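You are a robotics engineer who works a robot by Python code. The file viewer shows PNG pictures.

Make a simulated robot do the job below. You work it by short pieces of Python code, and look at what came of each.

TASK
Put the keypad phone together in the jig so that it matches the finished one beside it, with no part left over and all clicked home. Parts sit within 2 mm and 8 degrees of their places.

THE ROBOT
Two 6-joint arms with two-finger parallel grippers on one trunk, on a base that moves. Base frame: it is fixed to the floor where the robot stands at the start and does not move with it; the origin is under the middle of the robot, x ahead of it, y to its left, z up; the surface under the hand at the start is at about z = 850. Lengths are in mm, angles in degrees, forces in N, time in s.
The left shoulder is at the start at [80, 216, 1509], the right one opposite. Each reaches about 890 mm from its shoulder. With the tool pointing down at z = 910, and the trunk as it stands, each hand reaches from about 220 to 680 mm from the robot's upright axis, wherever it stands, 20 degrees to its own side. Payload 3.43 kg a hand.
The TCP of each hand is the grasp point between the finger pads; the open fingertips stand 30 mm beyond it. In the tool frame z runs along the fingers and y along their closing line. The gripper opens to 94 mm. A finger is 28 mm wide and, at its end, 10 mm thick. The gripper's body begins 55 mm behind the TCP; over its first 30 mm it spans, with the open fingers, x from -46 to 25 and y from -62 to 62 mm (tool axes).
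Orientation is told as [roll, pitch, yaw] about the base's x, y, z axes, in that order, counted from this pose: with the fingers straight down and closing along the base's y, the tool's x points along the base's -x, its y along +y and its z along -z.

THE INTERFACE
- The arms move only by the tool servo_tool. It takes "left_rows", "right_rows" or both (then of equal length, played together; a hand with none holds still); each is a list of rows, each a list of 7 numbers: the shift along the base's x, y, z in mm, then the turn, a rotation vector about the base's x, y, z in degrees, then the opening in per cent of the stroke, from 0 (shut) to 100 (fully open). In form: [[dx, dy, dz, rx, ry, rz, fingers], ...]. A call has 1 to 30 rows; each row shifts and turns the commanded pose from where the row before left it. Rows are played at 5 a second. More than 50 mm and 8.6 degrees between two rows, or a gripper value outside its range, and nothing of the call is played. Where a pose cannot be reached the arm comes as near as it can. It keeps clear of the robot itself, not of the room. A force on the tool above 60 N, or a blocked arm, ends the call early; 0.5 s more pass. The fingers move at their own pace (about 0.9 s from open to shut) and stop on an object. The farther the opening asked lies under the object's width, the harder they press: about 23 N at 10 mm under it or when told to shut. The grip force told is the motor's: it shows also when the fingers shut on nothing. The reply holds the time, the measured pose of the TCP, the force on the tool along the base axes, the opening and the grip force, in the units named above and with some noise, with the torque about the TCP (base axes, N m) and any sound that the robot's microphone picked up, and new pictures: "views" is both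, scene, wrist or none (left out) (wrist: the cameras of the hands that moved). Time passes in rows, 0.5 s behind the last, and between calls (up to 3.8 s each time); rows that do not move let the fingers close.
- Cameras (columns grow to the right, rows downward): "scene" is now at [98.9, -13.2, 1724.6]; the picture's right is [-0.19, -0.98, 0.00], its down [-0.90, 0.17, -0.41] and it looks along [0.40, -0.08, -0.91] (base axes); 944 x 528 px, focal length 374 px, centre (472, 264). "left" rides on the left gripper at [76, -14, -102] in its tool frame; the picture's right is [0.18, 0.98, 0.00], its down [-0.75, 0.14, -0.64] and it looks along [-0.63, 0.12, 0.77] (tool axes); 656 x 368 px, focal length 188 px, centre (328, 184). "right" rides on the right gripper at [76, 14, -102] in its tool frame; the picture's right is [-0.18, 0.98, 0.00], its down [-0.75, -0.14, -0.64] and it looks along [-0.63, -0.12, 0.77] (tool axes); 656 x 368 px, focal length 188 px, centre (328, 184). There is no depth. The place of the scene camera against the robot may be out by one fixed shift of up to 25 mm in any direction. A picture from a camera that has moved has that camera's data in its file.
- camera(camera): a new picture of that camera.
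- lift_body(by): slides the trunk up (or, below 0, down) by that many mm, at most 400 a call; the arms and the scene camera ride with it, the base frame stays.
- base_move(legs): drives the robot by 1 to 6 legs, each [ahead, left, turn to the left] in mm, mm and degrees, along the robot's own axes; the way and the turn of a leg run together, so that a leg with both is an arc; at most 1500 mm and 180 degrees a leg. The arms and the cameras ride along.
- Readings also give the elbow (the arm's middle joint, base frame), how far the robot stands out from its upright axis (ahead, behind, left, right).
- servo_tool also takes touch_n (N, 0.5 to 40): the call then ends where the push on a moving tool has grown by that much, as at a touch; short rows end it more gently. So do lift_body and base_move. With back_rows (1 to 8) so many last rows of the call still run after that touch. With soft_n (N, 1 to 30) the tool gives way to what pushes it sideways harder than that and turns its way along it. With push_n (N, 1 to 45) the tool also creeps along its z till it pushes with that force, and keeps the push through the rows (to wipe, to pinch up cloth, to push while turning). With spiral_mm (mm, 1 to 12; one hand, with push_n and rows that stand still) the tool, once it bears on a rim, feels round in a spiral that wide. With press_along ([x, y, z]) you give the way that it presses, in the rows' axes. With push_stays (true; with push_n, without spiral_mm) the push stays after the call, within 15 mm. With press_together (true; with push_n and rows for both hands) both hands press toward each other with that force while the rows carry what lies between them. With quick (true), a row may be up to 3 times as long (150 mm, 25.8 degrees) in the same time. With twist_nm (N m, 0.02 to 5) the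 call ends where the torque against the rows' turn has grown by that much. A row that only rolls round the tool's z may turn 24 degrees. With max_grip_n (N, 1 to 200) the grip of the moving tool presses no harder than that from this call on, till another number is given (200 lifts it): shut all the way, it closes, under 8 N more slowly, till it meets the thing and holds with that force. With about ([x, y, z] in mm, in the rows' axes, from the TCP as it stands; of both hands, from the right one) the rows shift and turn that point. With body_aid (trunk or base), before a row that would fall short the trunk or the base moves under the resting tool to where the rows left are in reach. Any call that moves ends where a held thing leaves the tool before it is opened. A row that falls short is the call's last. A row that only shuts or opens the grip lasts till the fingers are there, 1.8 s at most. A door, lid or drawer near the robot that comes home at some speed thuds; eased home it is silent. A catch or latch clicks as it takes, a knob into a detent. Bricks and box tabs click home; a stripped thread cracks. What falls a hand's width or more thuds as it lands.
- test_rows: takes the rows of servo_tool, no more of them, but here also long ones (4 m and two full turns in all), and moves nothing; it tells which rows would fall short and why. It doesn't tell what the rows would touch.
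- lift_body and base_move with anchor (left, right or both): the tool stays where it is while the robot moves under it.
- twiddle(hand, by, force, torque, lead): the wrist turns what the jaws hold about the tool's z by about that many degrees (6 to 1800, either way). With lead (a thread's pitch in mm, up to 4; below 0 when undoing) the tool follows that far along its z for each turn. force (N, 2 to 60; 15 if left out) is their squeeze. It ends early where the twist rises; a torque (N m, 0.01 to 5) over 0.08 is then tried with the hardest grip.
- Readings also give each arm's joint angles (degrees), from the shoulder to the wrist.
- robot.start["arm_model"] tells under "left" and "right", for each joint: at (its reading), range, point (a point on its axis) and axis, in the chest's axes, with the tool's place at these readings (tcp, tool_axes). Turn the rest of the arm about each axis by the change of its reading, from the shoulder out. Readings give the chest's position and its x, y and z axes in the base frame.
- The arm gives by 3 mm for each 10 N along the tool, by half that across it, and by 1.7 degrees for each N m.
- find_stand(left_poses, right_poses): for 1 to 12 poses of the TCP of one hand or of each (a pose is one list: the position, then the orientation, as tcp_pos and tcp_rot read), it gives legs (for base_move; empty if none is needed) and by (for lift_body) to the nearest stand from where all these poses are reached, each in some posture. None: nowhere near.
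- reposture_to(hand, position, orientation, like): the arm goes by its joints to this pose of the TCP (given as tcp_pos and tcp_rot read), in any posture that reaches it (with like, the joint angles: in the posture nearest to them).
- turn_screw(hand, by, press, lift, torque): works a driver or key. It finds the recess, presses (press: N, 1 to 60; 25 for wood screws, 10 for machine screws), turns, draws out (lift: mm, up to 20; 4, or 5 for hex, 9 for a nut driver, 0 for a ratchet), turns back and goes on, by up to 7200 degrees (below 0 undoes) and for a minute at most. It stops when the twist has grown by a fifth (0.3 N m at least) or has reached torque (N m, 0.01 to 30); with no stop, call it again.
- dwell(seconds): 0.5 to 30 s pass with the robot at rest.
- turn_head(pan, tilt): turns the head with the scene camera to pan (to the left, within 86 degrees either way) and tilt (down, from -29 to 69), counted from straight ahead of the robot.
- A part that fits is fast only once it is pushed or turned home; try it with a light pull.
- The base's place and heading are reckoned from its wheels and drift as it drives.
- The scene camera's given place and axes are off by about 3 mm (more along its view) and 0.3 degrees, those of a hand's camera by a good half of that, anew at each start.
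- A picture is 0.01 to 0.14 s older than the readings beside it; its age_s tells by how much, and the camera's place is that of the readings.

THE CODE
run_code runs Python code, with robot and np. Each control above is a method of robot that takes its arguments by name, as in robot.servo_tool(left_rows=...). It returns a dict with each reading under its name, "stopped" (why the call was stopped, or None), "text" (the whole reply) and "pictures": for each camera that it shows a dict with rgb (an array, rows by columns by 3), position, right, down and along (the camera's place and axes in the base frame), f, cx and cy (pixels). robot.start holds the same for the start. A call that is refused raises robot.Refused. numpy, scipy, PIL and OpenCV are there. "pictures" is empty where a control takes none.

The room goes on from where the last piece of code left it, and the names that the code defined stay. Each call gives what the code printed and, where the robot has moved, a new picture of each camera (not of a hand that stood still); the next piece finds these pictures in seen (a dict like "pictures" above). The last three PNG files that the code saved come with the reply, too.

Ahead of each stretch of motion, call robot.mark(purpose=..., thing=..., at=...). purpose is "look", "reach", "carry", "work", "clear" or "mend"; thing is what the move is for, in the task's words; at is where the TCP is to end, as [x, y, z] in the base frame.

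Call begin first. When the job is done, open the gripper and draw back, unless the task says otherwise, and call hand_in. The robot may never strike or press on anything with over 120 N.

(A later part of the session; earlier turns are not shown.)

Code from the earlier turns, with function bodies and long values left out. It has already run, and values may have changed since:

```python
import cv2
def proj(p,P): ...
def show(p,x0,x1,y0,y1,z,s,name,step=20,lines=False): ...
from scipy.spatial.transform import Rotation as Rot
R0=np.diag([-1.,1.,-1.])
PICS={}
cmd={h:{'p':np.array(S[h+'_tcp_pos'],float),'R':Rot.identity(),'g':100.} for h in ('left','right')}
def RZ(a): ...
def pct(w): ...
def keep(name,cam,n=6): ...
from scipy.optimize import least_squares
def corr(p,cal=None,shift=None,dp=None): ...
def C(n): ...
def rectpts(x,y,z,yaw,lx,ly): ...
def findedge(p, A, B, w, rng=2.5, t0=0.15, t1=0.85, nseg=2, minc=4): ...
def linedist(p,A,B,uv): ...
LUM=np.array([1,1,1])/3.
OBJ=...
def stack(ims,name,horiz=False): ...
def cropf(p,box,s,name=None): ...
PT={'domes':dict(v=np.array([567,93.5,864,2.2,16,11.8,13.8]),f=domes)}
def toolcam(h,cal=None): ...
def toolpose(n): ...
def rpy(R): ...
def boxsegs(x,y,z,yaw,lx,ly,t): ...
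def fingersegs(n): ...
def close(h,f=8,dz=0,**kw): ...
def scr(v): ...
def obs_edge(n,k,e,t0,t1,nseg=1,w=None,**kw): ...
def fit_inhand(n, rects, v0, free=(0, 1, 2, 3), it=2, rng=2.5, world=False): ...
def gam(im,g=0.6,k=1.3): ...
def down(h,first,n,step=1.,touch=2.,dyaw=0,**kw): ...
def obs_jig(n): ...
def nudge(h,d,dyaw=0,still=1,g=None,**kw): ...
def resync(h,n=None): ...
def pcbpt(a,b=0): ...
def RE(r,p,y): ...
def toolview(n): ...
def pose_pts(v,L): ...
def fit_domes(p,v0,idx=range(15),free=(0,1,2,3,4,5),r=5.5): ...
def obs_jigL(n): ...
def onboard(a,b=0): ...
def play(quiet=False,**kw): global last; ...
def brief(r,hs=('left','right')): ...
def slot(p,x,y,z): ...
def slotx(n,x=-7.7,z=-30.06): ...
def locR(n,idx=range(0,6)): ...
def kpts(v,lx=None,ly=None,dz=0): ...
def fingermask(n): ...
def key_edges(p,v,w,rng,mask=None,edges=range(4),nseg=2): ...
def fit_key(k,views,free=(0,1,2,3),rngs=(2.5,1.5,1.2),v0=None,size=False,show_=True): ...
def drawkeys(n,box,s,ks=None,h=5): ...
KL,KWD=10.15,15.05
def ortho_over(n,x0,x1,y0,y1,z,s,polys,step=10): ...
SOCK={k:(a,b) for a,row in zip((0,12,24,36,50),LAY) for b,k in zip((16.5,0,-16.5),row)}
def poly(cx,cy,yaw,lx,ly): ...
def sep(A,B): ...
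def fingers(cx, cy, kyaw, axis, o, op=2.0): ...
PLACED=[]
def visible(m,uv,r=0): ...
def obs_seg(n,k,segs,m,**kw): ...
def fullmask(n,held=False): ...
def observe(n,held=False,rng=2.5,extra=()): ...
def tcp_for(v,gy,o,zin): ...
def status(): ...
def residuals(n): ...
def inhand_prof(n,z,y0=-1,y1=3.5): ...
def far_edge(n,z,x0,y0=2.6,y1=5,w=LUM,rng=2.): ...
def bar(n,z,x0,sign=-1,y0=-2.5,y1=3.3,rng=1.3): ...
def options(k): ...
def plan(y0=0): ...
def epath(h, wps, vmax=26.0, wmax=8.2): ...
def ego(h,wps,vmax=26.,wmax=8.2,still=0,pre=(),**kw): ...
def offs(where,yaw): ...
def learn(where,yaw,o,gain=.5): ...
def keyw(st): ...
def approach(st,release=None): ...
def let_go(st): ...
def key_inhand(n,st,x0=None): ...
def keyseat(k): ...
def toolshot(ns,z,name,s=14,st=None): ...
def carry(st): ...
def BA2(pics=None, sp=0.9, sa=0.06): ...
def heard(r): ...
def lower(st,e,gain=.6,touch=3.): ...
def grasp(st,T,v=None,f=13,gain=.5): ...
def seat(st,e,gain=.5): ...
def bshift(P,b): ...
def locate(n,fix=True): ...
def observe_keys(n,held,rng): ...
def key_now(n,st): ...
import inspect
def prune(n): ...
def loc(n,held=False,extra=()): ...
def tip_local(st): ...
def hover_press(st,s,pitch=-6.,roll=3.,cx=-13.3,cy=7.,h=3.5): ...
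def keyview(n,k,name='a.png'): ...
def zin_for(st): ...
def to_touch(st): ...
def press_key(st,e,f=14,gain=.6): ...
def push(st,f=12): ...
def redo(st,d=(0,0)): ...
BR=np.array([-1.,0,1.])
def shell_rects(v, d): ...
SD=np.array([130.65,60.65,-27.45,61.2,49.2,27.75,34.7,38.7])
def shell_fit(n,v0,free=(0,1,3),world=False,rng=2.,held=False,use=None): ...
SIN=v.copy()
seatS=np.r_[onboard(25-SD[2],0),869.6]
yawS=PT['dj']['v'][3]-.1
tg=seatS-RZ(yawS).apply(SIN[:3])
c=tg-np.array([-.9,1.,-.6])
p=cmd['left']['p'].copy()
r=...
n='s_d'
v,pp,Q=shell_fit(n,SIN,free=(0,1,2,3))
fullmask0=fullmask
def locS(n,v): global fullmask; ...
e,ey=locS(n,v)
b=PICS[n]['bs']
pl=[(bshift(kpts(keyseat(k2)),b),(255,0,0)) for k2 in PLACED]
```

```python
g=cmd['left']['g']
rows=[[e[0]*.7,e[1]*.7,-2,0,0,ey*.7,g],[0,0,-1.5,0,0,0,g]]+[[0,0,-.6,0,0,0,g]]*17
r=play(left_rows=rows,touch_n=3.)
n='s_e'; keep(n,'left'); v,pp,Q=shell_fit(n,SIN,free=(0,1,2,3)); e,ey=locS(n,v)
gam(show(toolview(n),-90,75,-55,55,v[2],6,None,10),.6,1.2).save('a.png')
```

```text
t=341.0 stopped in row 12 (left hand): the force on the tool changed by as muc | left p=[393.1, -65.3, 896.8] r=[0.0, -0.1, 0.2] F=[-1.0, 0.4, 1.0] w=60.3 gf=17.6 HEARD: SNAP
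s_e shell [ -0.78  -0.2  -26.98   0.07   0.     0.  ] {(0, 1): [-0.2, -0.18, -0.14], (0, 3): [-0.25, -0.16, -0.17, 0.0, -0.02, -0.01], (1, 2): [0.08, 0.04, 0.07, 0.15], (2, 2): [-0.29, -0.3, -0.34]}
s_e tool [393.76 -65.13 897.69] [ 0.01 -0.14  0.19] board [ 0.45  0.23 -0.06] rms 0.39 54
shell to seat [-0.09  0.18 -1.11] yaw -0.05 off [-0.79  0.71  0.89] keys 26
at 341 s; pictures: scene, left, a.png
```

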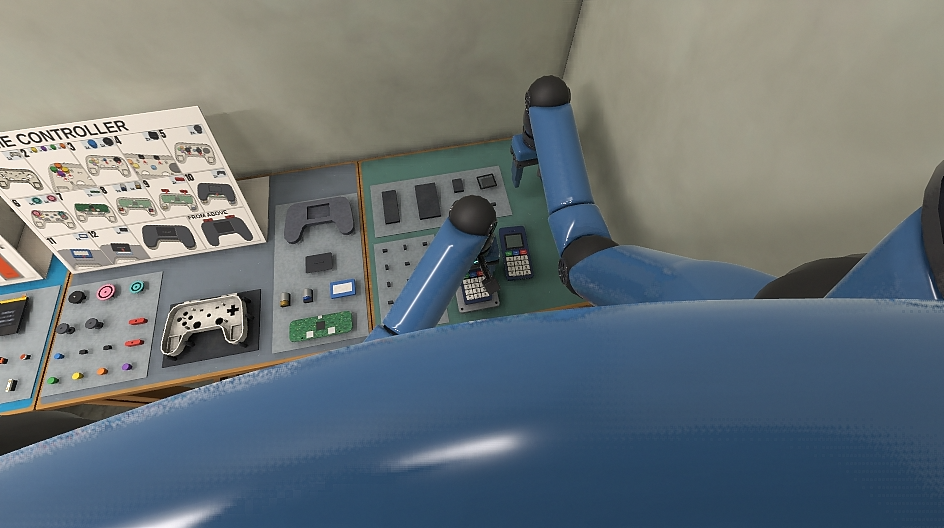

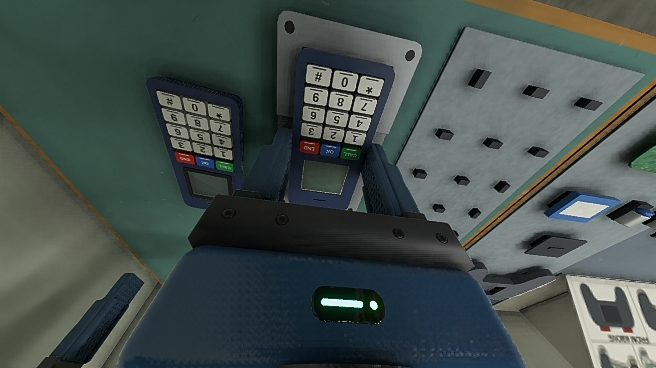

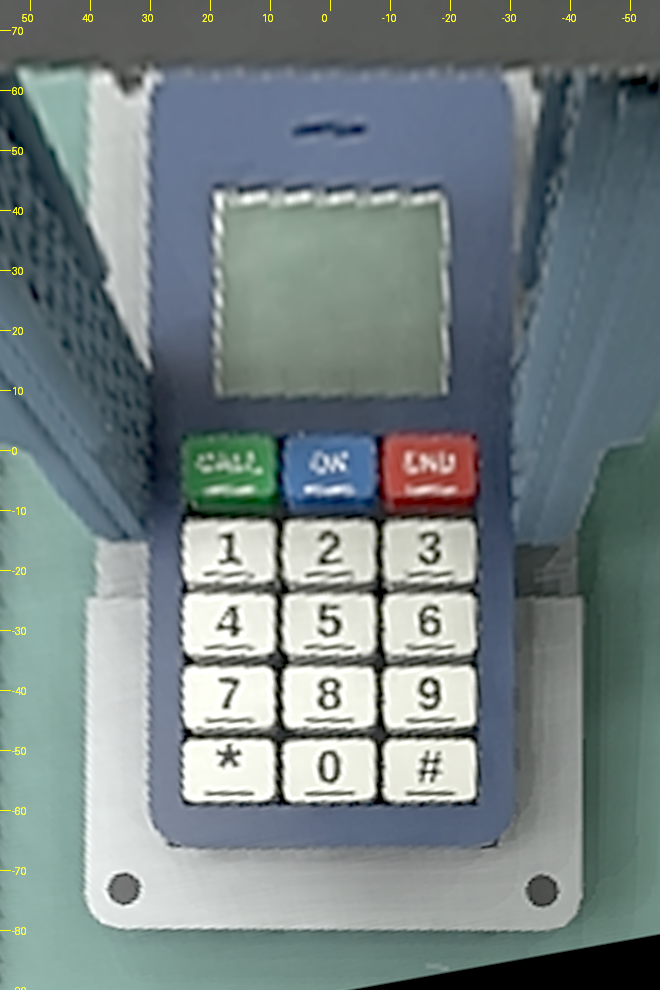

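```python
print(r['text'])
RV=np.array([427.,-165.,866.,-4.])
views=[n for n in PICS if 'dp' in PICS[n] and PICS[n]['cam']=='left' and n[0] in 'ks' and n not in ('k9a',)]
def refmodel(x):
    R_=Rot.from_euler('z',x[3],degrees=True); o=np.r_[x[:2],0]
    outer=R_.apply(rectpts(0,0,x[2],0,SD[0],SD[1]))+o
    keys={k:R_.apply(rectpts(x[5]+SD[2]-25+SOCK[k][0],SOCK[k][1]+x[6],x[4],0,KL,KWD))+o for k in SOCK if len(k)==1}
    return outer,keys
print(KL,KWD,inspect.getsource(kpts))
x=np.array([426.5,-166.5,867.,-4.,868.2,0,0])
o_,k_=refmodel(x); pl=[(o_,(255,0,0))]+[(q,(255,0,0)) for q in k_.values()]
stack([gam(ortho_over(n,355,500,-205,-125,868,6,pl),.6,1.2) for n in ('s_e','k6_a','k0_a','k#_d')],'a.png',True)
```

```text
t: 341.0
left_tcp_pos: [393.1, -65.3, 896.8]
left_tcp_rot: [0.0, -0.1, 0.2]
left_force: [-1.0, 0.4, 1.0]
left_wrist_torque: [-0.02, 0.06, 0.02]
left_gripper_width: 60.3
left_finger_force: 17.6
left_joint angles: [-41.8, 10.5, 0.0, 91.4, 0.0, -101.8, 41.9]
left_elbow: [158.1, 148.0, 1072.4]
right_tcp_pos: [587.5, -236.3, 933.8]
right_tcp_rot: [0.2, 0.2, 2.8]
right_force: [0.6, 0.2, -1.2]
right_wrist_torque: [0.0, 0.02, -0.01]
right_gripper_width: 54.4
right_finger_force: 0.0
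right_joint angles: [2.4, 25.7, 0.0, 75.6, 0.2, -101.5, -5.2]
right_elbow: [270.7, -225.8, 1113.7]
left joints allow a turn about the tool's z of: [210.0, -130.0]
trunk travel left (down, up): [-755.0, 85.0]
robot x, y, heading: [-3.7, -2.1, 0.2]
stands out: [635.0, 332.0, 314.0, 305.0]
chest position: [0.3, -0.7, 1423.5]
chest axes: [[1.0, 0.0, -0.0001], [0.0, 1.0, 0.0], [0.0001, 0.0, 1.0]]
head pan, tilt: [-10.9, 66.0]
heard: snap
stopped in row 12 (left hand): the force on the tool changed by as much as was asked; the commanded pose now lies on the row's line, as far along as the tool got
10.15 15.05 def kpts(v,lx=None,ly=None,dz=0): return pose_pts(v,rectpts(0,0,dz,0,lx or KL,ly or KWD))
at 341 s; pictures: a.png
```

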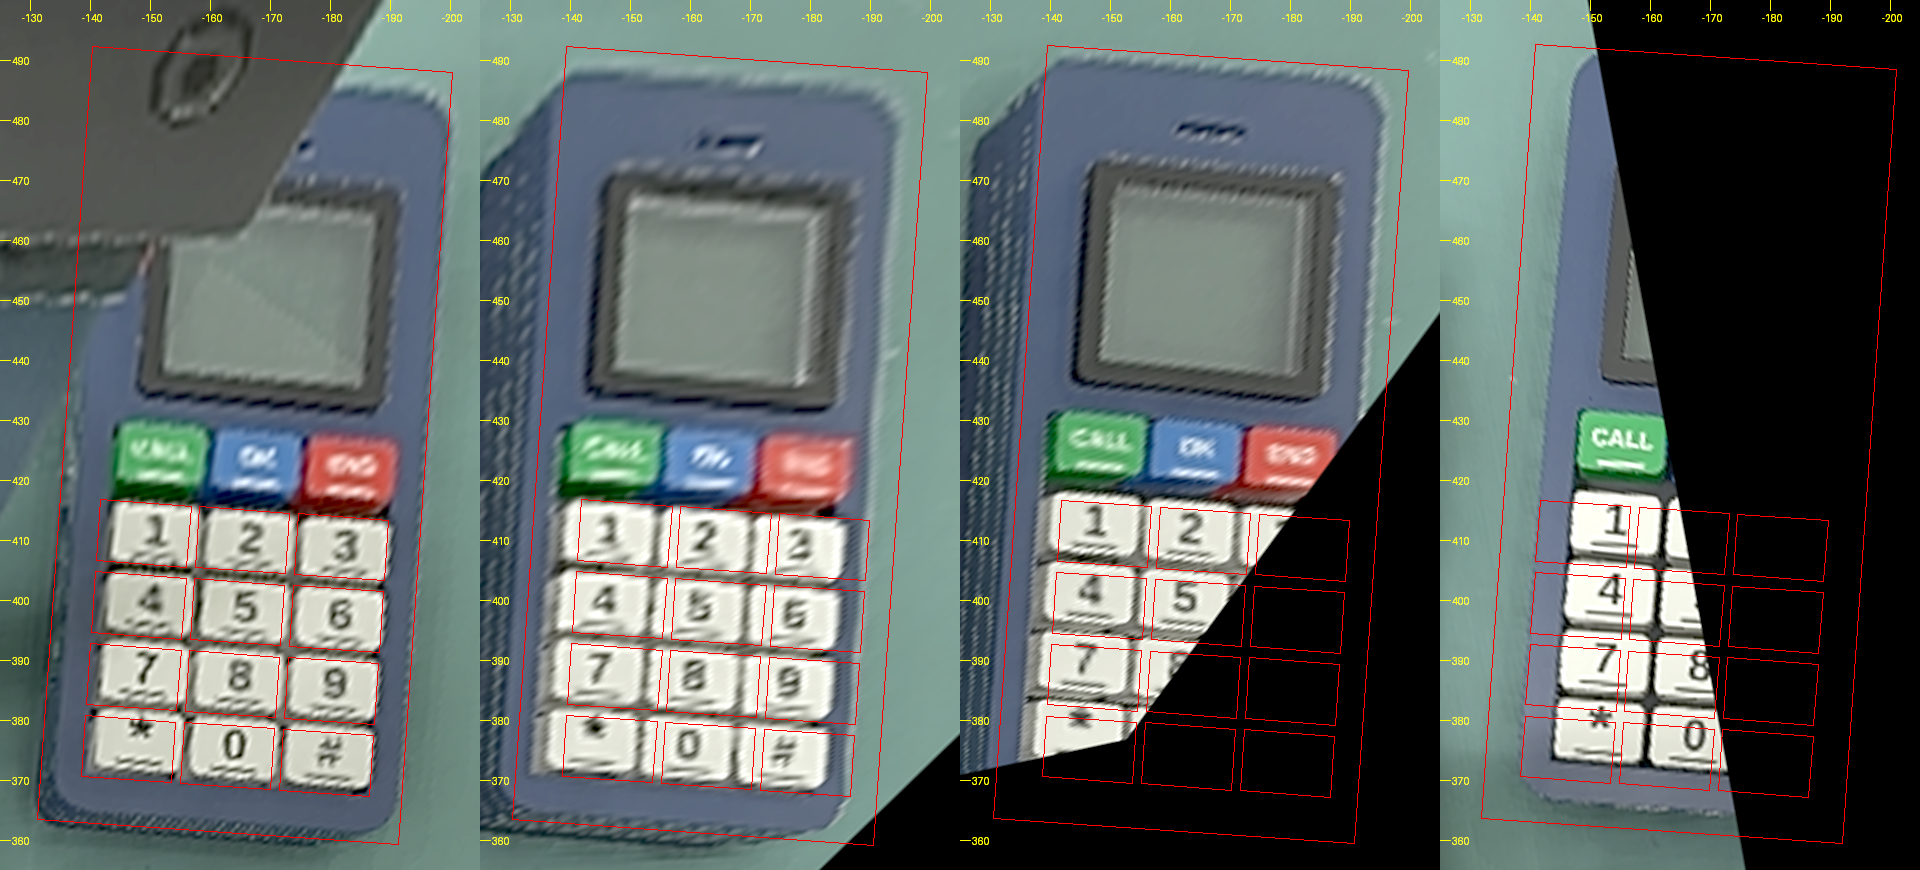

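```python
x=np.array([430.,-172.5,860.7,-4.,861.9,0,0])
vs=['s_e','s_d','k6_a','k6_c','k0_a','k0_c','k#_d','k#_e','k#_h','k8_d','k8_h','kEND_e','kEND_h','k6_e','k2_e','k0_e','k0_h','k*_e']
for it,rng in enumerate((2.,1.5,1.2)):
    o_,k_=refmodel(x); ob=[]
    for n in vs:
        p=C(n); m=fullmask(n)
        def okv(P): return all((q-p['position'])@p['along']>30 and visible(m,proj(p,q),2) for q in P)
        for k,q in [('o',o_)]+list(k_.items()):
            for e_ in range(4):
                A,B=q[e_],q[(e_+1)%4]; d_=B-A; nr=np.array([-d_[1],d_[0],0]); nr/=np.linalg.norm(nr)
                if (p['position']-A)@nr>0: continue
                ts=np.linspace(.12,.88,5 if k=='o' else 2)
                for t0,t1 in zip(ts[:-1],ts[1:]):
                    if okv([A+d_*t for t in (t0,(t0+t1)/2,t1)]):
                        ob+=[(n,k,e_,uv) for uv in findedge(p,A,B,np.array([0,1.,-.6]) if k=='o' else -LUM,rng=rng if k=='o' else min(rng,1.3),t0=t0,t1=t1,nseg=1,minc=4)]
    cams={n:C(n) for n in vs}
    def res(u):
        o_,k_=refmodel(np.r_[u[:6],0]); k_['o']=o_
        return np.array([linedist(cams[n],k_[k][e_],k_[k][(e_+1)%4],uv) for n,k,e_,uv in ob])
    s=least_squares(res,x[:6],loss='soft_l1',f_scale=.2); x[:6]=s.x; print(x.round(2),len(ob),sum(o[1]=='o' for o in ob),np.median(np.abs(s.fun)).round(2))
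o_,k_=refmodel(x); pl=[(o_,(255,0,0))]+[(q,(255,0,0)) for q in k_.values()]; REF=x.copy()
stack([gam(ortho_over(n,355,505,-210,-130,861,6,pl),.6,1.2) for n in ('s_e','k6_a','k0_a','k#_d')],'a.png',True)
```

```text
[ 431.   -171.68  860.88   -4.58  862.55   -0.73    0.  ] 282 48 0.09
[ 431.02 -171.7   860.85   -4.51  862.44   -0.68    0.  ] 364 56 0.1
[ 431.02 -171.7   860.85   -4.51  862.44   -0.68    0.  ] 364 56 0.1
at 341 s; pictures: a.png
```

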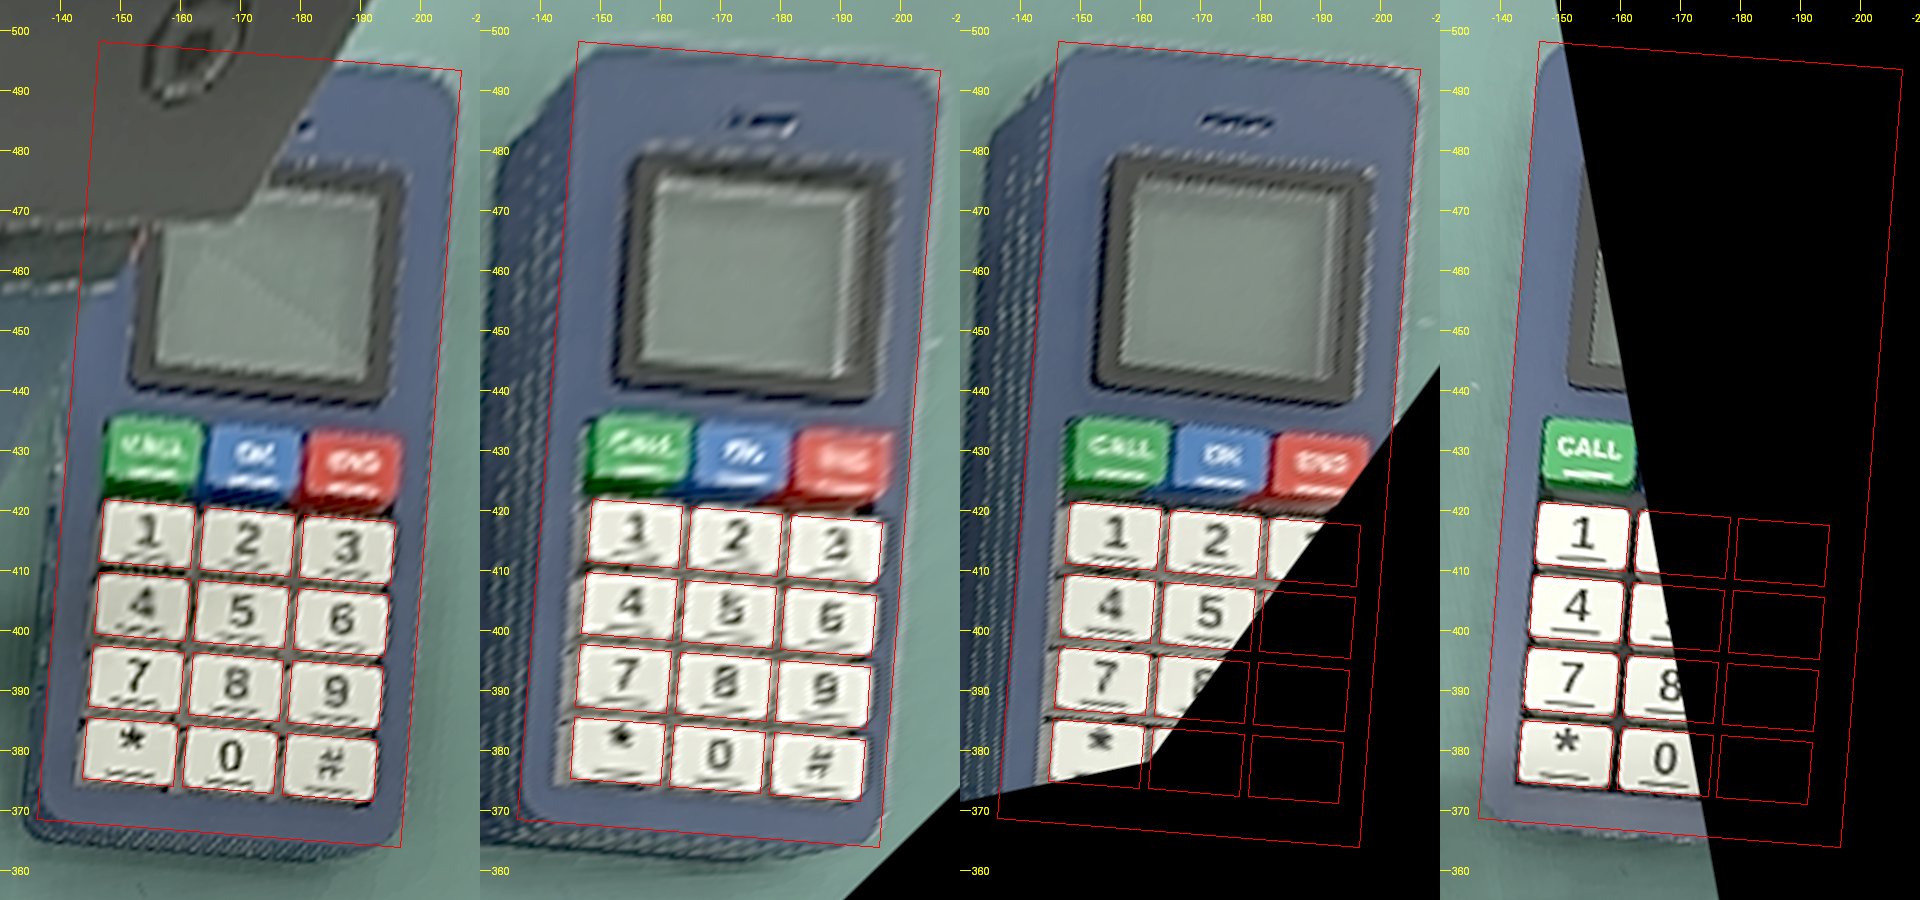

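```python
robot.mark(purpose='work',thing='front shell',at=list(cmd['left']['p']))
g=cmd['left']['g']; r=play(left_rows=[[0,0,-1.2,0,0,0,g]]*8,touch_n=16)
n='s_f'; keep(n,'left'); v,pp,Q=shell_fit(n,SIN,free=(0,1,2,3)); e,ey=locS(n,v)
keep('w_0','right')
ims=[]
for n in ('s_a','s_c','r1','r2','w_0'):
    ims.append(gam(show(C(n),603,667,-178,-118,862,6,None,10),.55,1.2))
stack(ims,'a.png',True)
ims=[]
for n in ('r13','r14','r21','r22','r0'):
    ims.append(gam(show(C(n),603,667,-178,-118,862,6,None,10),.55,1.2))
stack(ims,'b.png',True)
for n in ('s_a','s_c','r1','r2','w_0','r13','r14','r21','r22','r0'): print(n,C(n)['position'].round(0))
```

```text
t=343.1 stopped in row 8 (left hand): the force on the tool changed by as much | left p=[393.2, -65.4, 896.4] r=[0.0, -0.2, 0.2] F=[0.1, 0.3, -0.3] w=60.3 gf=18.3 
s_f shell [ -0.81  -0.2  -26.59  -0.05   0.     0.  ] {(0, 1): [-0.2, -0.23, -0.16], (0, 3): [-0.28, -0.19, -0.22, -0.02, -0.0, 0.01], (1, 2): [0.1, 0.08, 0.03, 0.16], (2, 2): [-0.34, -0.39, -0.49]}
s_f tool [393.78 -65.23 897.32] [-0.01 -0.25  0.19] board [ 0.45  0.18 -0.11] rms 0.35 53
shell to seat [-0.13  0.24 -1.13] yaw 0.04 off [-0.76  0.62  0.92] keys 25
s_a [ 532.  -10. 1008.]
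s_c [530. -10. 992.]
r1 [ 557.  -58. 1035.]
r2 [562. -54. 992.]
w_0 [ 513. -226. 1035.]
r13 [ 493.  -61. 1021.]
r14 [497. -60. 992.]
r21 [ 502. -137. 1002.]
r22 [ 501. -137.  994.]
r0 [ 468. -251. 1174.]
at 343 s; pictures: scene, a.png, b.png
```

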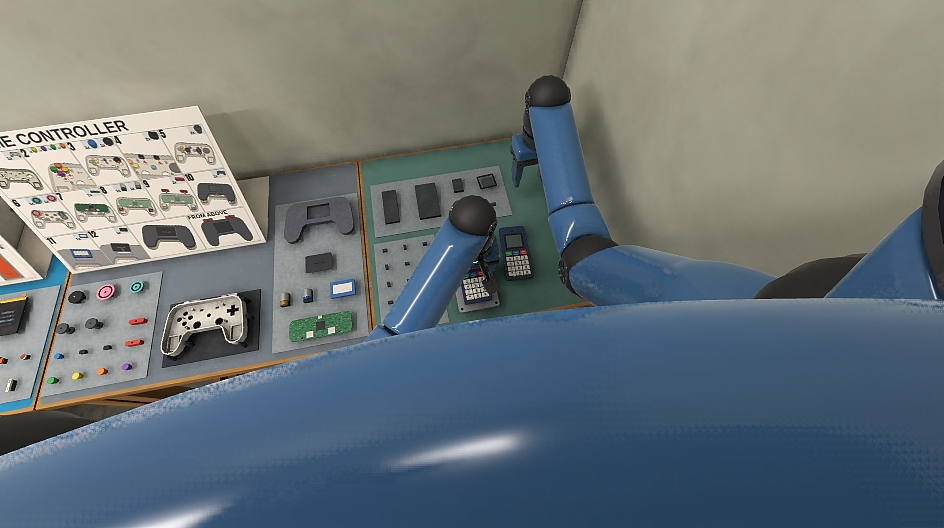

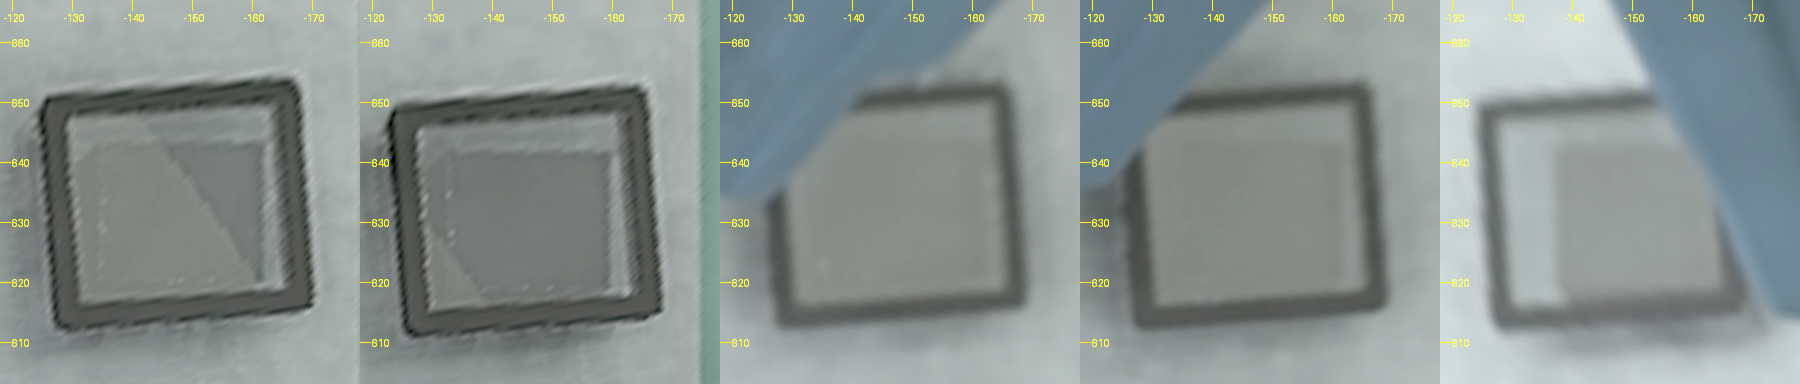

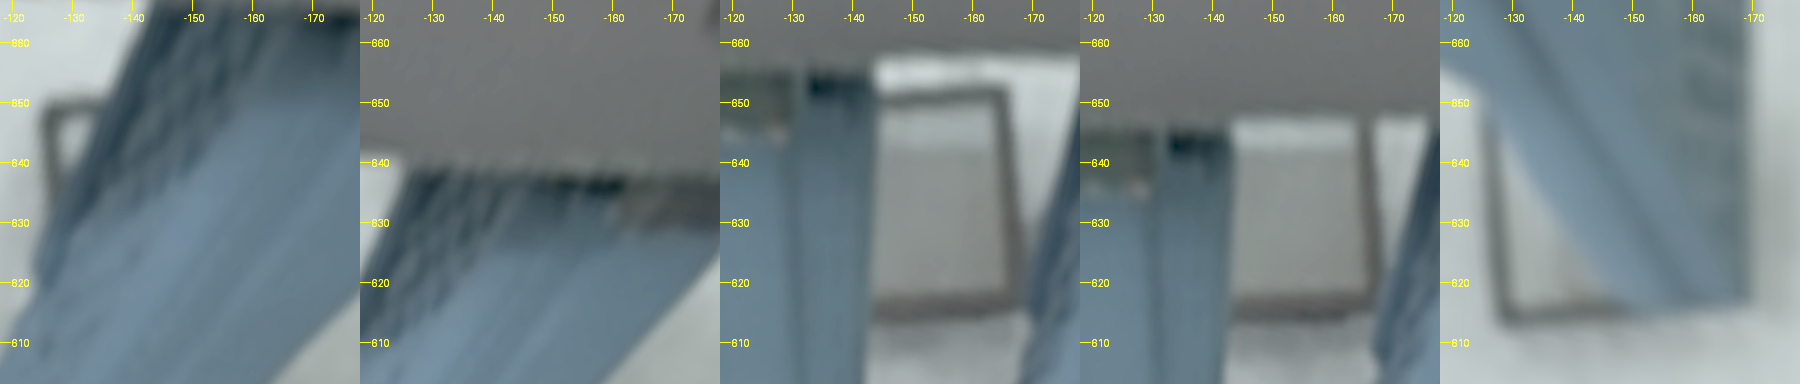

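```python
keep('w_0','right')
vs=['s_a','s_b','s_c','r1','r2','r21','r22','w_0','r13','k#_a','k#_c','k0_a','k0_c']
WV=np.array([633.,-147,861.5,4.5,37.3,41.5,1.2,3.])   # x,y,z,yaw,lx,ly,flange,frame width
dp={n:PICS[n].get('dp',np.zeros(6)).copy() for n in vs}; dp0={n:dp[n].copy() for n in vs}; had={n:'dp' in PICS[n] for n in vs}; print(had)
MQ=rectpts(*OBJ['mat']['v']); print(OBJ['mat']['w'])
SQ=shell_rects(np.array([608.0,4.75,860.6,-0.06]),SD)
def wrects(w): return {'ot':rectpts(w[0],w[1],w[2],w[3],w[4],w[5]),'ob':rectpts(w[0],w[1],w[2]-w[6],w[3],w[4],w[5]),'it':rectpts(w[0],w[1],w[2],w[3],w[4]-2*w[7],w[5]-2*w[7]),'mat':MQ,'sh':SQ[0],'sk':SQ[1]}
for rng in (2.5,1.5,1.2):
    Q=wrects(WV); ob=[]
    for n in vs:
        p=corr(PICS[n],dp=dp[n]); m=fullmask(n)
        def okv(P): return all((q-p['position'])@p['along']>30 and visible(m,proj(p,q),3) for q in P)
        for k,q in Q.items():
            if k in('sh','sk') and n not in ('s_a','s_b'): continue
            for e_ in range(4):
                A,B=q[e_],q[(e_+1)%4]; d_=B-A; nr=np.array([-d_[1],d_[0],0]); nr/=np.linalg.norm(nr); side=(p['position']-A)@nr
                if (k in('ot','sh') and side>0) or (k in('ob','it','sk') and side<0): continue
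                ts=np.linspace(.1,.9,(13 if e_%2==0 else 6) if k=='mat' else 3)
                for t0,t1 in zip(ts[:-1],ts[1:]):
                    if okv([A+d_*t for t in (t0,(t0+t1)/2,t1)]):
                        w_={'ot':LUM,'ob':LUM,'it':-LUM,'mat':OBJ['mat']['w'],'sh':-BR,'sk':BR}[k]
                        ob+=[(n,k,e_,uv) for uv in findedge(p,A,B,w_,rng=rng,t0=t0,t1=t1,nseg=1,minc=4)]
    def res(x):
        Q=wrects(x[:8]); D=x[8:].reshape(-1,6); cams={n:corr(PICS[n],dp=d) for n,d in zip(vs,D)}
        return np.r_[[linedist(cams[n],Q[k][e_],Q[k][(e_+1)%4],uv)/.2 for n,k,e_,uv in ob],np.concatenate([(d-dp0[n])/(([.3]*3+[.04]*3) if had[n] else ([.9]*3+[.06]*3)) for n,d in zip(vs,D)])]
    s=least_squares(res,np.r_[WV,np.concatenate([dp[n] for n in vs])],loss='soft_l1',max_nfev=20); WV=s.x[:8]; dp=dict(zip(vs,s.x[8:].reshape(-1,6)))
    print(WV.round(2),len(ob),np.sqrt((s.fun[:len(ob)]**2).mean()).round(2))
d={}
for (n,k,e_,uv),x in zip(ob,s.fun):
    if k in('ot','ob','it'): d.setdefault(n,[]).append((k,e_,round(float(x*.2),2)))
for n in d: print(n,dp[n].round(2),d[n])
for n in ('s_a','s_b','s_c','w_0'): PICS[n]['dp']=dp[n]
Q=wrects(WV); pl=[(Q['ot'],(255,0,0)),(Q['it'],(255,0,0)),(Q['ob'],(0,255,255))]
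stack([gam(ortho_over(n,606,660,-174,-120,WV[2],11,pl),.5,1.2) for n in ('s_a','s_c','w_0')],'a.png',True)
```

```text
{'s_a': False, 's_b': False, 's_c': False, 'r1': True, 'r2': True, 'r21': True, 'r22': True, 'w_0': False, 'r13': True, 'k#_a': True, 'k#_c': True, 'k0_a': True, 'k0_c': True}
[-1.  1.  0.]
[ 632.34 -146.56  862.81    4.43   38.7    42.73    1.02    3.75] 220 0.63
[ 632.35 -146.55  862.83    4.46   38.69   42.71    1.04    3.73] 223 0.63
[ 632.36 -146.56  862.83    4.46   38.69   42.71    1.04    3.73] 223 0.62
s_a [-0.84  0.29 -0.03 -0.02 -0.01  0.15] [('ot', 0, -0.02), ('ot', 0, -0.03), ('ot', 1, -0.12), ('ot', 1, -0.03), ('ob', 2, -0.1), ('ob', 2, -0.16), ('ob', 3, -0.02), ('ob', 3, 0.1), ('it', 2, 0.03), ('it', 2, 0.08), ('it', 3, 0.11), ('it', 3, 0.06)]
s_b [ 0.   -0.5   0.94 -0.02  0.    0.02] [('ot', 0, 0.01), ('ot', 0, -0.01), ('ot', 1, -0.07), ('ot', 1, -0.04), ('ob', 2, -0.1), ('ob', 2, -0.1), ('ob', 3, -0.04), ('ob', 3, -0.01), ('it', 2, 0.01), ('it', 2, 0.05), ('it', 3, -0.06), ('it', 3, -0.06)]
s_c [-0.04 -0.43  0.91 -0.02 -0.01  0.02] [('ot', 0, 0.07), ('ot', 0, -0.02), ('ot', 1, -0.07), ('ot', 1, -0.01), ('ob', 2, -0.06), ('ob', 2, -0.13), ('ob', 3, -0.06), ('ob', 3, -0.01), ('it', 2, 0.01), ('it', 2, -0.01), ('it', 3, -0.08), ('it', 3, -0.06)]
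r1 [-0.04  0.27 -0.63  0.02 -0.01 -0.08] [('ot', 1, -0.02), ('ot', 1, 0.06), ('ob', 2, 0.28), ('ob', 2, 0.14), ('it', 2, -0.07), ('it', 2, -0.06)]
r2 [-0.51  0.51 -0.05 -0.03  0.   -0.04] [('ot', 1, 0.14), ('ot', 1, 0.17), ('ob', 2, 0.09), ('ob', 2, 0.18), ('it', 2, 0.02), ('it', 2, -0.02), ('it', 3, 0.14)]
r21 [-0.33 -0.18 -0.08 -0.01  0.01  0.01] [('ot', 1, 0.02), ('it', 2, 0.07)]
r22 [ 0.45 -1.4  -0.24 -0.06  0.01  0.03] [('it', 2, -0.09)]
w_0 [-0.01  0.1   0.2  -0.02  0.    0.05] [('ot', 3, -0.01), ('ot', 3, 0.06), ('ob', 2, -0.03), ('it', 2, -0.04)]
k#_a [ 1.81 -0.61 -0.08  0.05  0.03 -0.03] [('ot', 1, 0.05), ('ob', 2, 0.21), ('it', 2, 0.01), ('it', 2, 0.03)]
k#_c [ 2.22 -0.35  0.21  0.01 -0.01  0.02] [('ob', 2, 0.37), ('it', 2, -0.03), ('it', 2, -0.06)]
at 343 s; pictures: a.png
```

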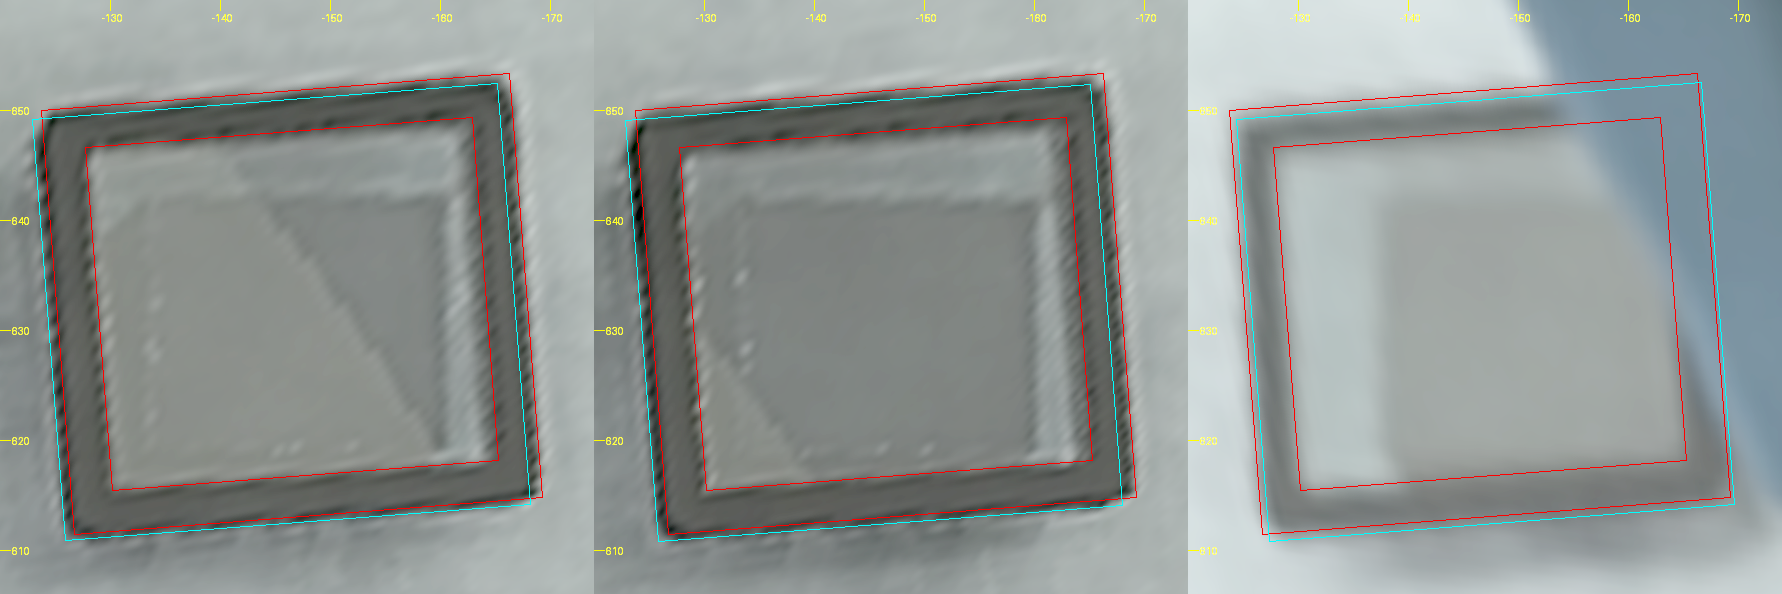

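```python
p=cmd['left']['p'].copy(); tg=np.array([632.4,-146.6,862.4+30.1]); c=tg-np.array([-1.3,-.9,-.5])
robot.mark(purpose='clear',thing='front shell',at=[400,112,935])
g=pct(69); rl,endl=epath('left',[([p[0],p[1],921],None,69),([400,112,935],[0,-.1,0],None)],28,8)
rl=[[0,0,0,0,0,0,g]]*2+rl
r=play(left_rows=rl[:4]); rl=rl[4:]
robot.mark(purpose='reach',thing='window',at=list(tg))
rr,endr=epath('right',[([c[0]-3,c[1]-6,922],[.2,-.1,4.5],None),(c+[0,0,12],None,None)],18,8)
N=max(len(rl),len(rr))+2
pad=lambda R_:R_+[[0,0,0,0,0,0,R_[-1][6]]]*(N-len(R_))
r=play(left_rows=pad(rl),right_rows=pad(rr)); cmd['left']['e']=endl[3:6]; cmd['right']['e']=endr[3:6]
keep('w_a','right'); keep('lp','left'); T,R=toolpose('w_a'); print(T,rpy(R)); loc('lp')
Q=wrects(WV); pl=[(Q['ot'],(255,0,0)),(Q['it'],(255,0,0))]
stack([gam(ortho_over('w_a',600,665,-185,-108,WV[2],10,pl),.6,1.2),gam(show(C('lp'),315,470,-110,-20,871,5,None,10),.6,1.2)],'a.png',True)
```

```text
t=344.8  | left p=[394.9, -53.7, 919.9] r=[0.0, -0.2, 0.2] F=[-0.3, 0.3, -0.2] w=69.4 gf=0.0 
t=346.8  | left p=[400.0, 113.0, 934.6] r=[0.0, -0.2, 0.2] F=[-0.3, -0.3, 0.5] w=69.4 gf=0.1 | right p=[632.5, -145.9, 904.8] r=[0.0, -0.1, 4.4] F=[0.4, 0.4, 0.4] w=54.4 gf=0.1 
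[ 632.24244602 -147.2463564   903.82611941] [-0.06554455  0.14559525  4.30699643]
lp tool [399.24 112.36 935.28] [-0.07 -0.25  0.19] board [ 0.27 -0.15  0.38] rms 1.02 34
at 347 s; pictures: scene, right, left, a.png
```

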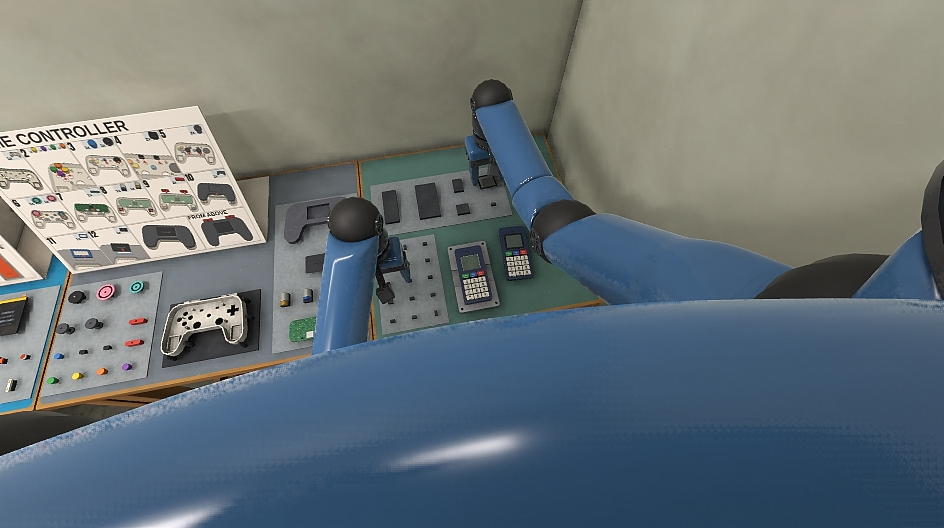

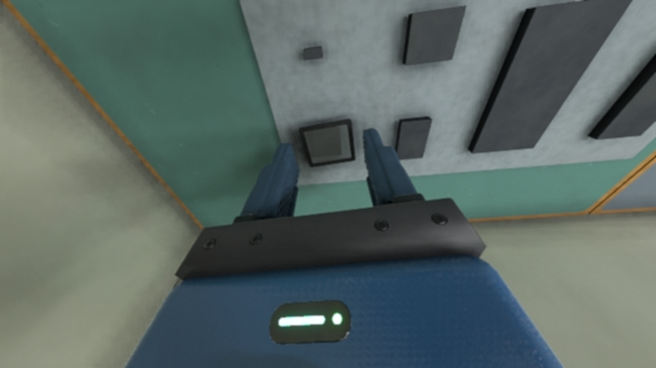

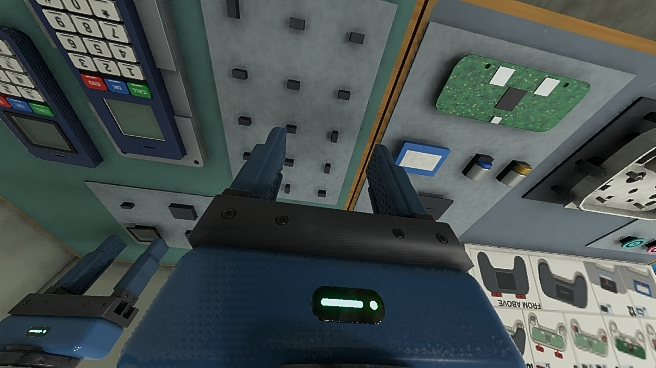

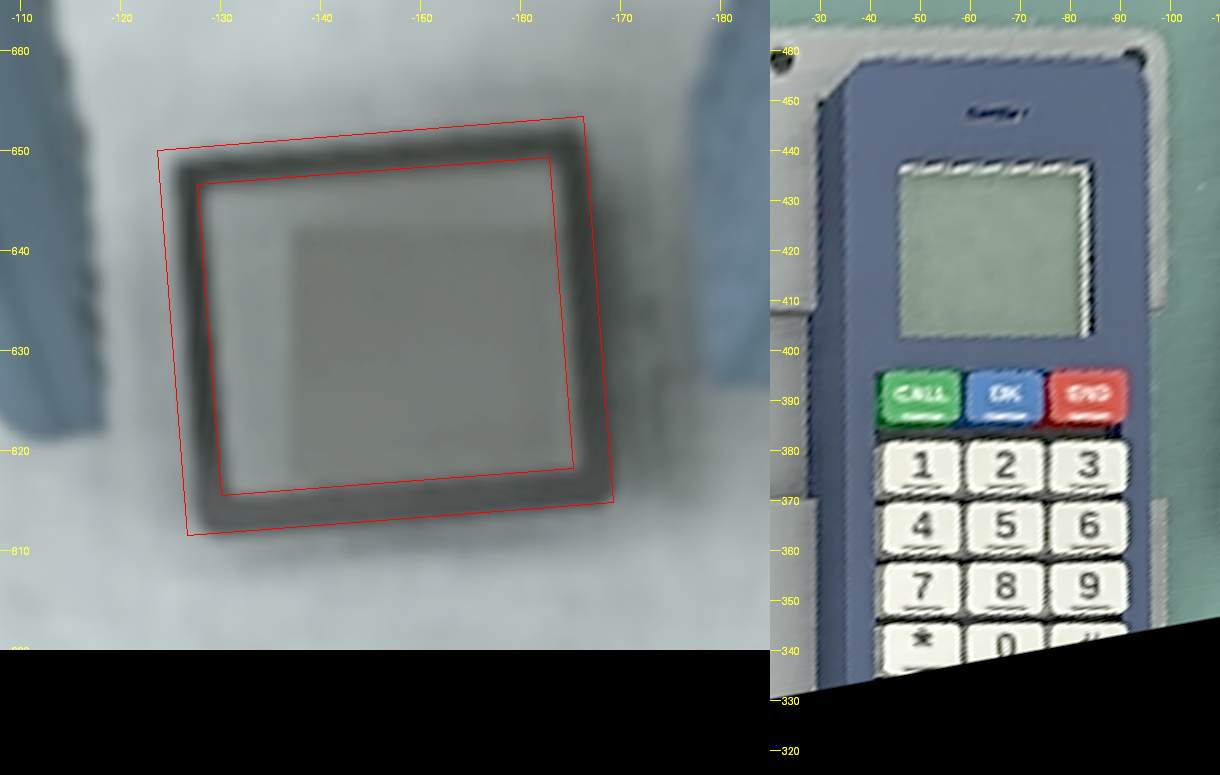

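```python
vs=['s_a','s_b','s_c','r1','r2','r21','w_0','w_a']
dp['w_a']=np.zeros(6); dp0['w_a']=np.zeros(6); had['w_a']=False
def wrects(w,b=0): return {'ot':rectpts(w[0],w[1],w[2],w[3],w[4]+2*b,w[5]+2*b),'ob':rectpts(w[0],w[1],w[2]-w[6],w[3],w[4]+2*b,w[5]+2*b),'it':rectpts(w[0],w[1],w[2],w[3],w[4]-2*w[7]-2*b,w[5]-2*w[7]-2*b),'mat':MQ,'sh':SQ[0],'sk':SQ[1]}
bR=0.
for rng in (2.5,1.5):
    Q=wrects(WV); ob=[]
    for n in vs:
        p=corr(PICS[n],dp=dp[n]); m=fullmask(n)
        def okv(P): return all((q-p['position'])@p['along']>30 and visible(m,proj(p,q),3) for q in P)
        for k,q in Q.items():
            if k in('sh','sk') and n not in ('s_a','s_b'): continue
            for e_ in range(4):
                A,B=q[e_],q[(e_+1)%4]; d_=B-A; nr=np.array([-d_[1],d_[0],0]); nr/=np.linalg.norm(nr); side=(p['position']-A)@nr
                if (k in('ot','sh') and side>0) or (k in('ob','it','sk') and side<0): continue
                ts=np.linspace(.1,.9,(13 if e_%2==0 else 6) if k=='mat' else 3)
                for t0,t1 in zip(ts[:-1],ts[1:]):
                    if okv([A+d_*t for t in (t0,(t0+t1)/2,t1)]):
                        w_={'ot':LUM,'ob':LUM,'it':-LUM,'mat':OBJ['mat']['w'],'sh':-BR,'sk':BR}[k]
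                        ob+=[(n,k,e_,uv) for uv in findedge(p,A,B,w_*(1 if k!='it' else -1) if False else w_,rng=rng,t0=t0,t1=t1,nseg=1,minc=4)]
    def res(x):
        Qs={'left':wrects(x[:8]),'right':wrects(x[:8],x[8])}; D=x[9:].reshape(-1,6); cams={n:corr(PICS[n],dp=d) for n,d in zip(vs,D)}
        return np.r_[[linedist(cams[n],Qs[PICS[n]['cam']][k][e_],Qs[PICS[n]['cam']][k][(e_+1)%4],uv)/.2 for n,k,e_,uv in ob],x[8]/.5,np.concatenate([(d-dp0[n])/(([.3]*3+[.04]*3) if had[n] else ([.9]*3+[.06]*3)) for n,d in zip(vs,D)])]
    s=least_squares(res,np.r_[WV,bR,np.concatenate([dp[n] for n in vs])],loss='soft_l1',max_nfev=20); WV=s.x[:8]; bR=s.x[8]; dp=dict(zip(vs,s.x[9:].reshape(-1,6)))
    print(WV.round(2),round(bR,2),len(ob),np.sqrt((s.fun[:len(ob)]**2).mean()).round(2))
d={}
for (n,k,e_,uv),x in zip(ob,s.fun):
    if k in('ot','ob','it') or n=='w_a': d.setdefault(n,[]).append((k,e_,round(float(x*.2),2)))
for n in d: print(n,dp[n].round(2),d[n])
PICS['w_a']['dp']=dp['w_a']; T,R=toolpose('w_a'); print(T,rpy(R),T-cmd['right']['p'])
Q=wrects(WV); pl=[(Q['ot'],(255,0,0)),(Q['it'],(255,0,0))]
stack([gam(ortho_over('w_a',606,660,-174,-120,WV[2],11,pl),.6,1.2),gam(cropf(PICS['s_c'],(85,115,185,185),9),.5,1.2)],'a.png',True)
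stack([gam(show(C(n),432,486,-202,-146,862.6,11,None,5),.5,1.2) for n in ('s_e','k0_a','k#_d')],'b.png',True)
```

```text
[ 632.47 -146.75  862.57    4.46   38.9    42.99    0.89    3.92] -0.09 185 0.66
[ 632.48 -146.76  862.55    4.45   38.91   42.99    0.88    3.93] -0.1 184 0.66
s_a [-0.84  0.3  -0.02 -0.02 -0.02  0.15] [('ot', 0, -0.01), ('ot', 0, -0.03), ('ot', 1, -0.09), ('ot', 1, 0.01), ('ob', 2, -0.03), ('ob', 2, -0.09), ('ob', 3, 0.02), ('ob', 3, 0.13), ('it', 2, -0.02), ('it', 2, 0.01), ('it', 3, 0.09), ('it', 3, 0.03)]
s_b [-0.   -0.47  0.93 -0.02  0.    0.02] [('ot', 0, 0.0), ('ot', 0, -0.02), ('ot', 1, -0.05), ('ot', 1, -0.04), ('ob', 2, -0.03), ('ob', 2, -0.04), ('ob', 3, -0.01), ('ob', 3, 0.02), ('it', 2, -0.04), ('it', 2, -0.01), ('it', 3, -0.07), ('it', 3, -0.07)]
s_c [-0.05 -0.4   0.91 -0.02 -0.01  0.02] [('ot', 0, 0.06), ('ot', 0, -0.03), ('ot', 1, -0.07), ('ot', 1, 0.03), ('ob', 2, -0.0), ('ob', 2, -0.06), ('ob', 3, -0.03), ('ob', 3, 0.02), ('it', 2, -0.04), ('it', 2, -0.06), ('it', 3, -0.09), ('it', 3, -0.07)]
r1 [-0.03  0.26 -0.62  0.02 -0.01 -0.08] [('ot', 1, 0.02), ('ot', 1, 0.11), ('ob', 2, 0.24), ('ob', 2, 0.09), ('it', 2, -0.07), ('it', 2, -0.06)]
r2 [-0.49  0.51 -0.06 -0.03  0.   -0.03] [('ot', 1, 0.15), ('ot', 1, 0.16), ('ob', 2, 0.05), ('ob', 2, 0.13), ('it', 2, 0.05), ('it', 2, 0.01), ('it', 3, 0.14)]
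r21 [-0.33 -0.29 -0.1  -0.01  0.01  0.  ] [('ot', 1, 0.06), ('it', 2, 0.15)]
w_0 [-0.04 -0.04  0.14 -0.02  0.    0.04] [('ot', 3, -0.12), ('ot', 3, -0.05), ('ob', 2, -0.09), ('it', 2, -0.02)]
w_a [-0.58  0.76  1.61  0.01  0.    0.  ] [('ot', 0, 0.04), ('ot', 0, -0.02), ('ot', 1, -0.18), ('ot', 1, -0.03), ('ot', 3, -0.05), ('ot', 3, 0.13), ('ob', 2, -0.04), ('ob', 2, -0.09), ('it', 2, 0.12), ('it', 2, 0.07), ('mat', 0, 0.06), ('mat', 0, -0.01), ('mat', 0, 0.01), ('mat', 0, 0.02), ('mat', 0, -0.04), ('mat', 0, 0.02), ('mat', 0, -0.03), ('mat', 1, 0.08), ('mat', 1, 0.11)]
[ 631.66216937 -146.46506042  905.43474874] [-0.05174022  0.14691215  4.3081536 ] [-2.03783063 -0.76506042  0.43474874]
at 347 s; pictures: a.png, b.png
```

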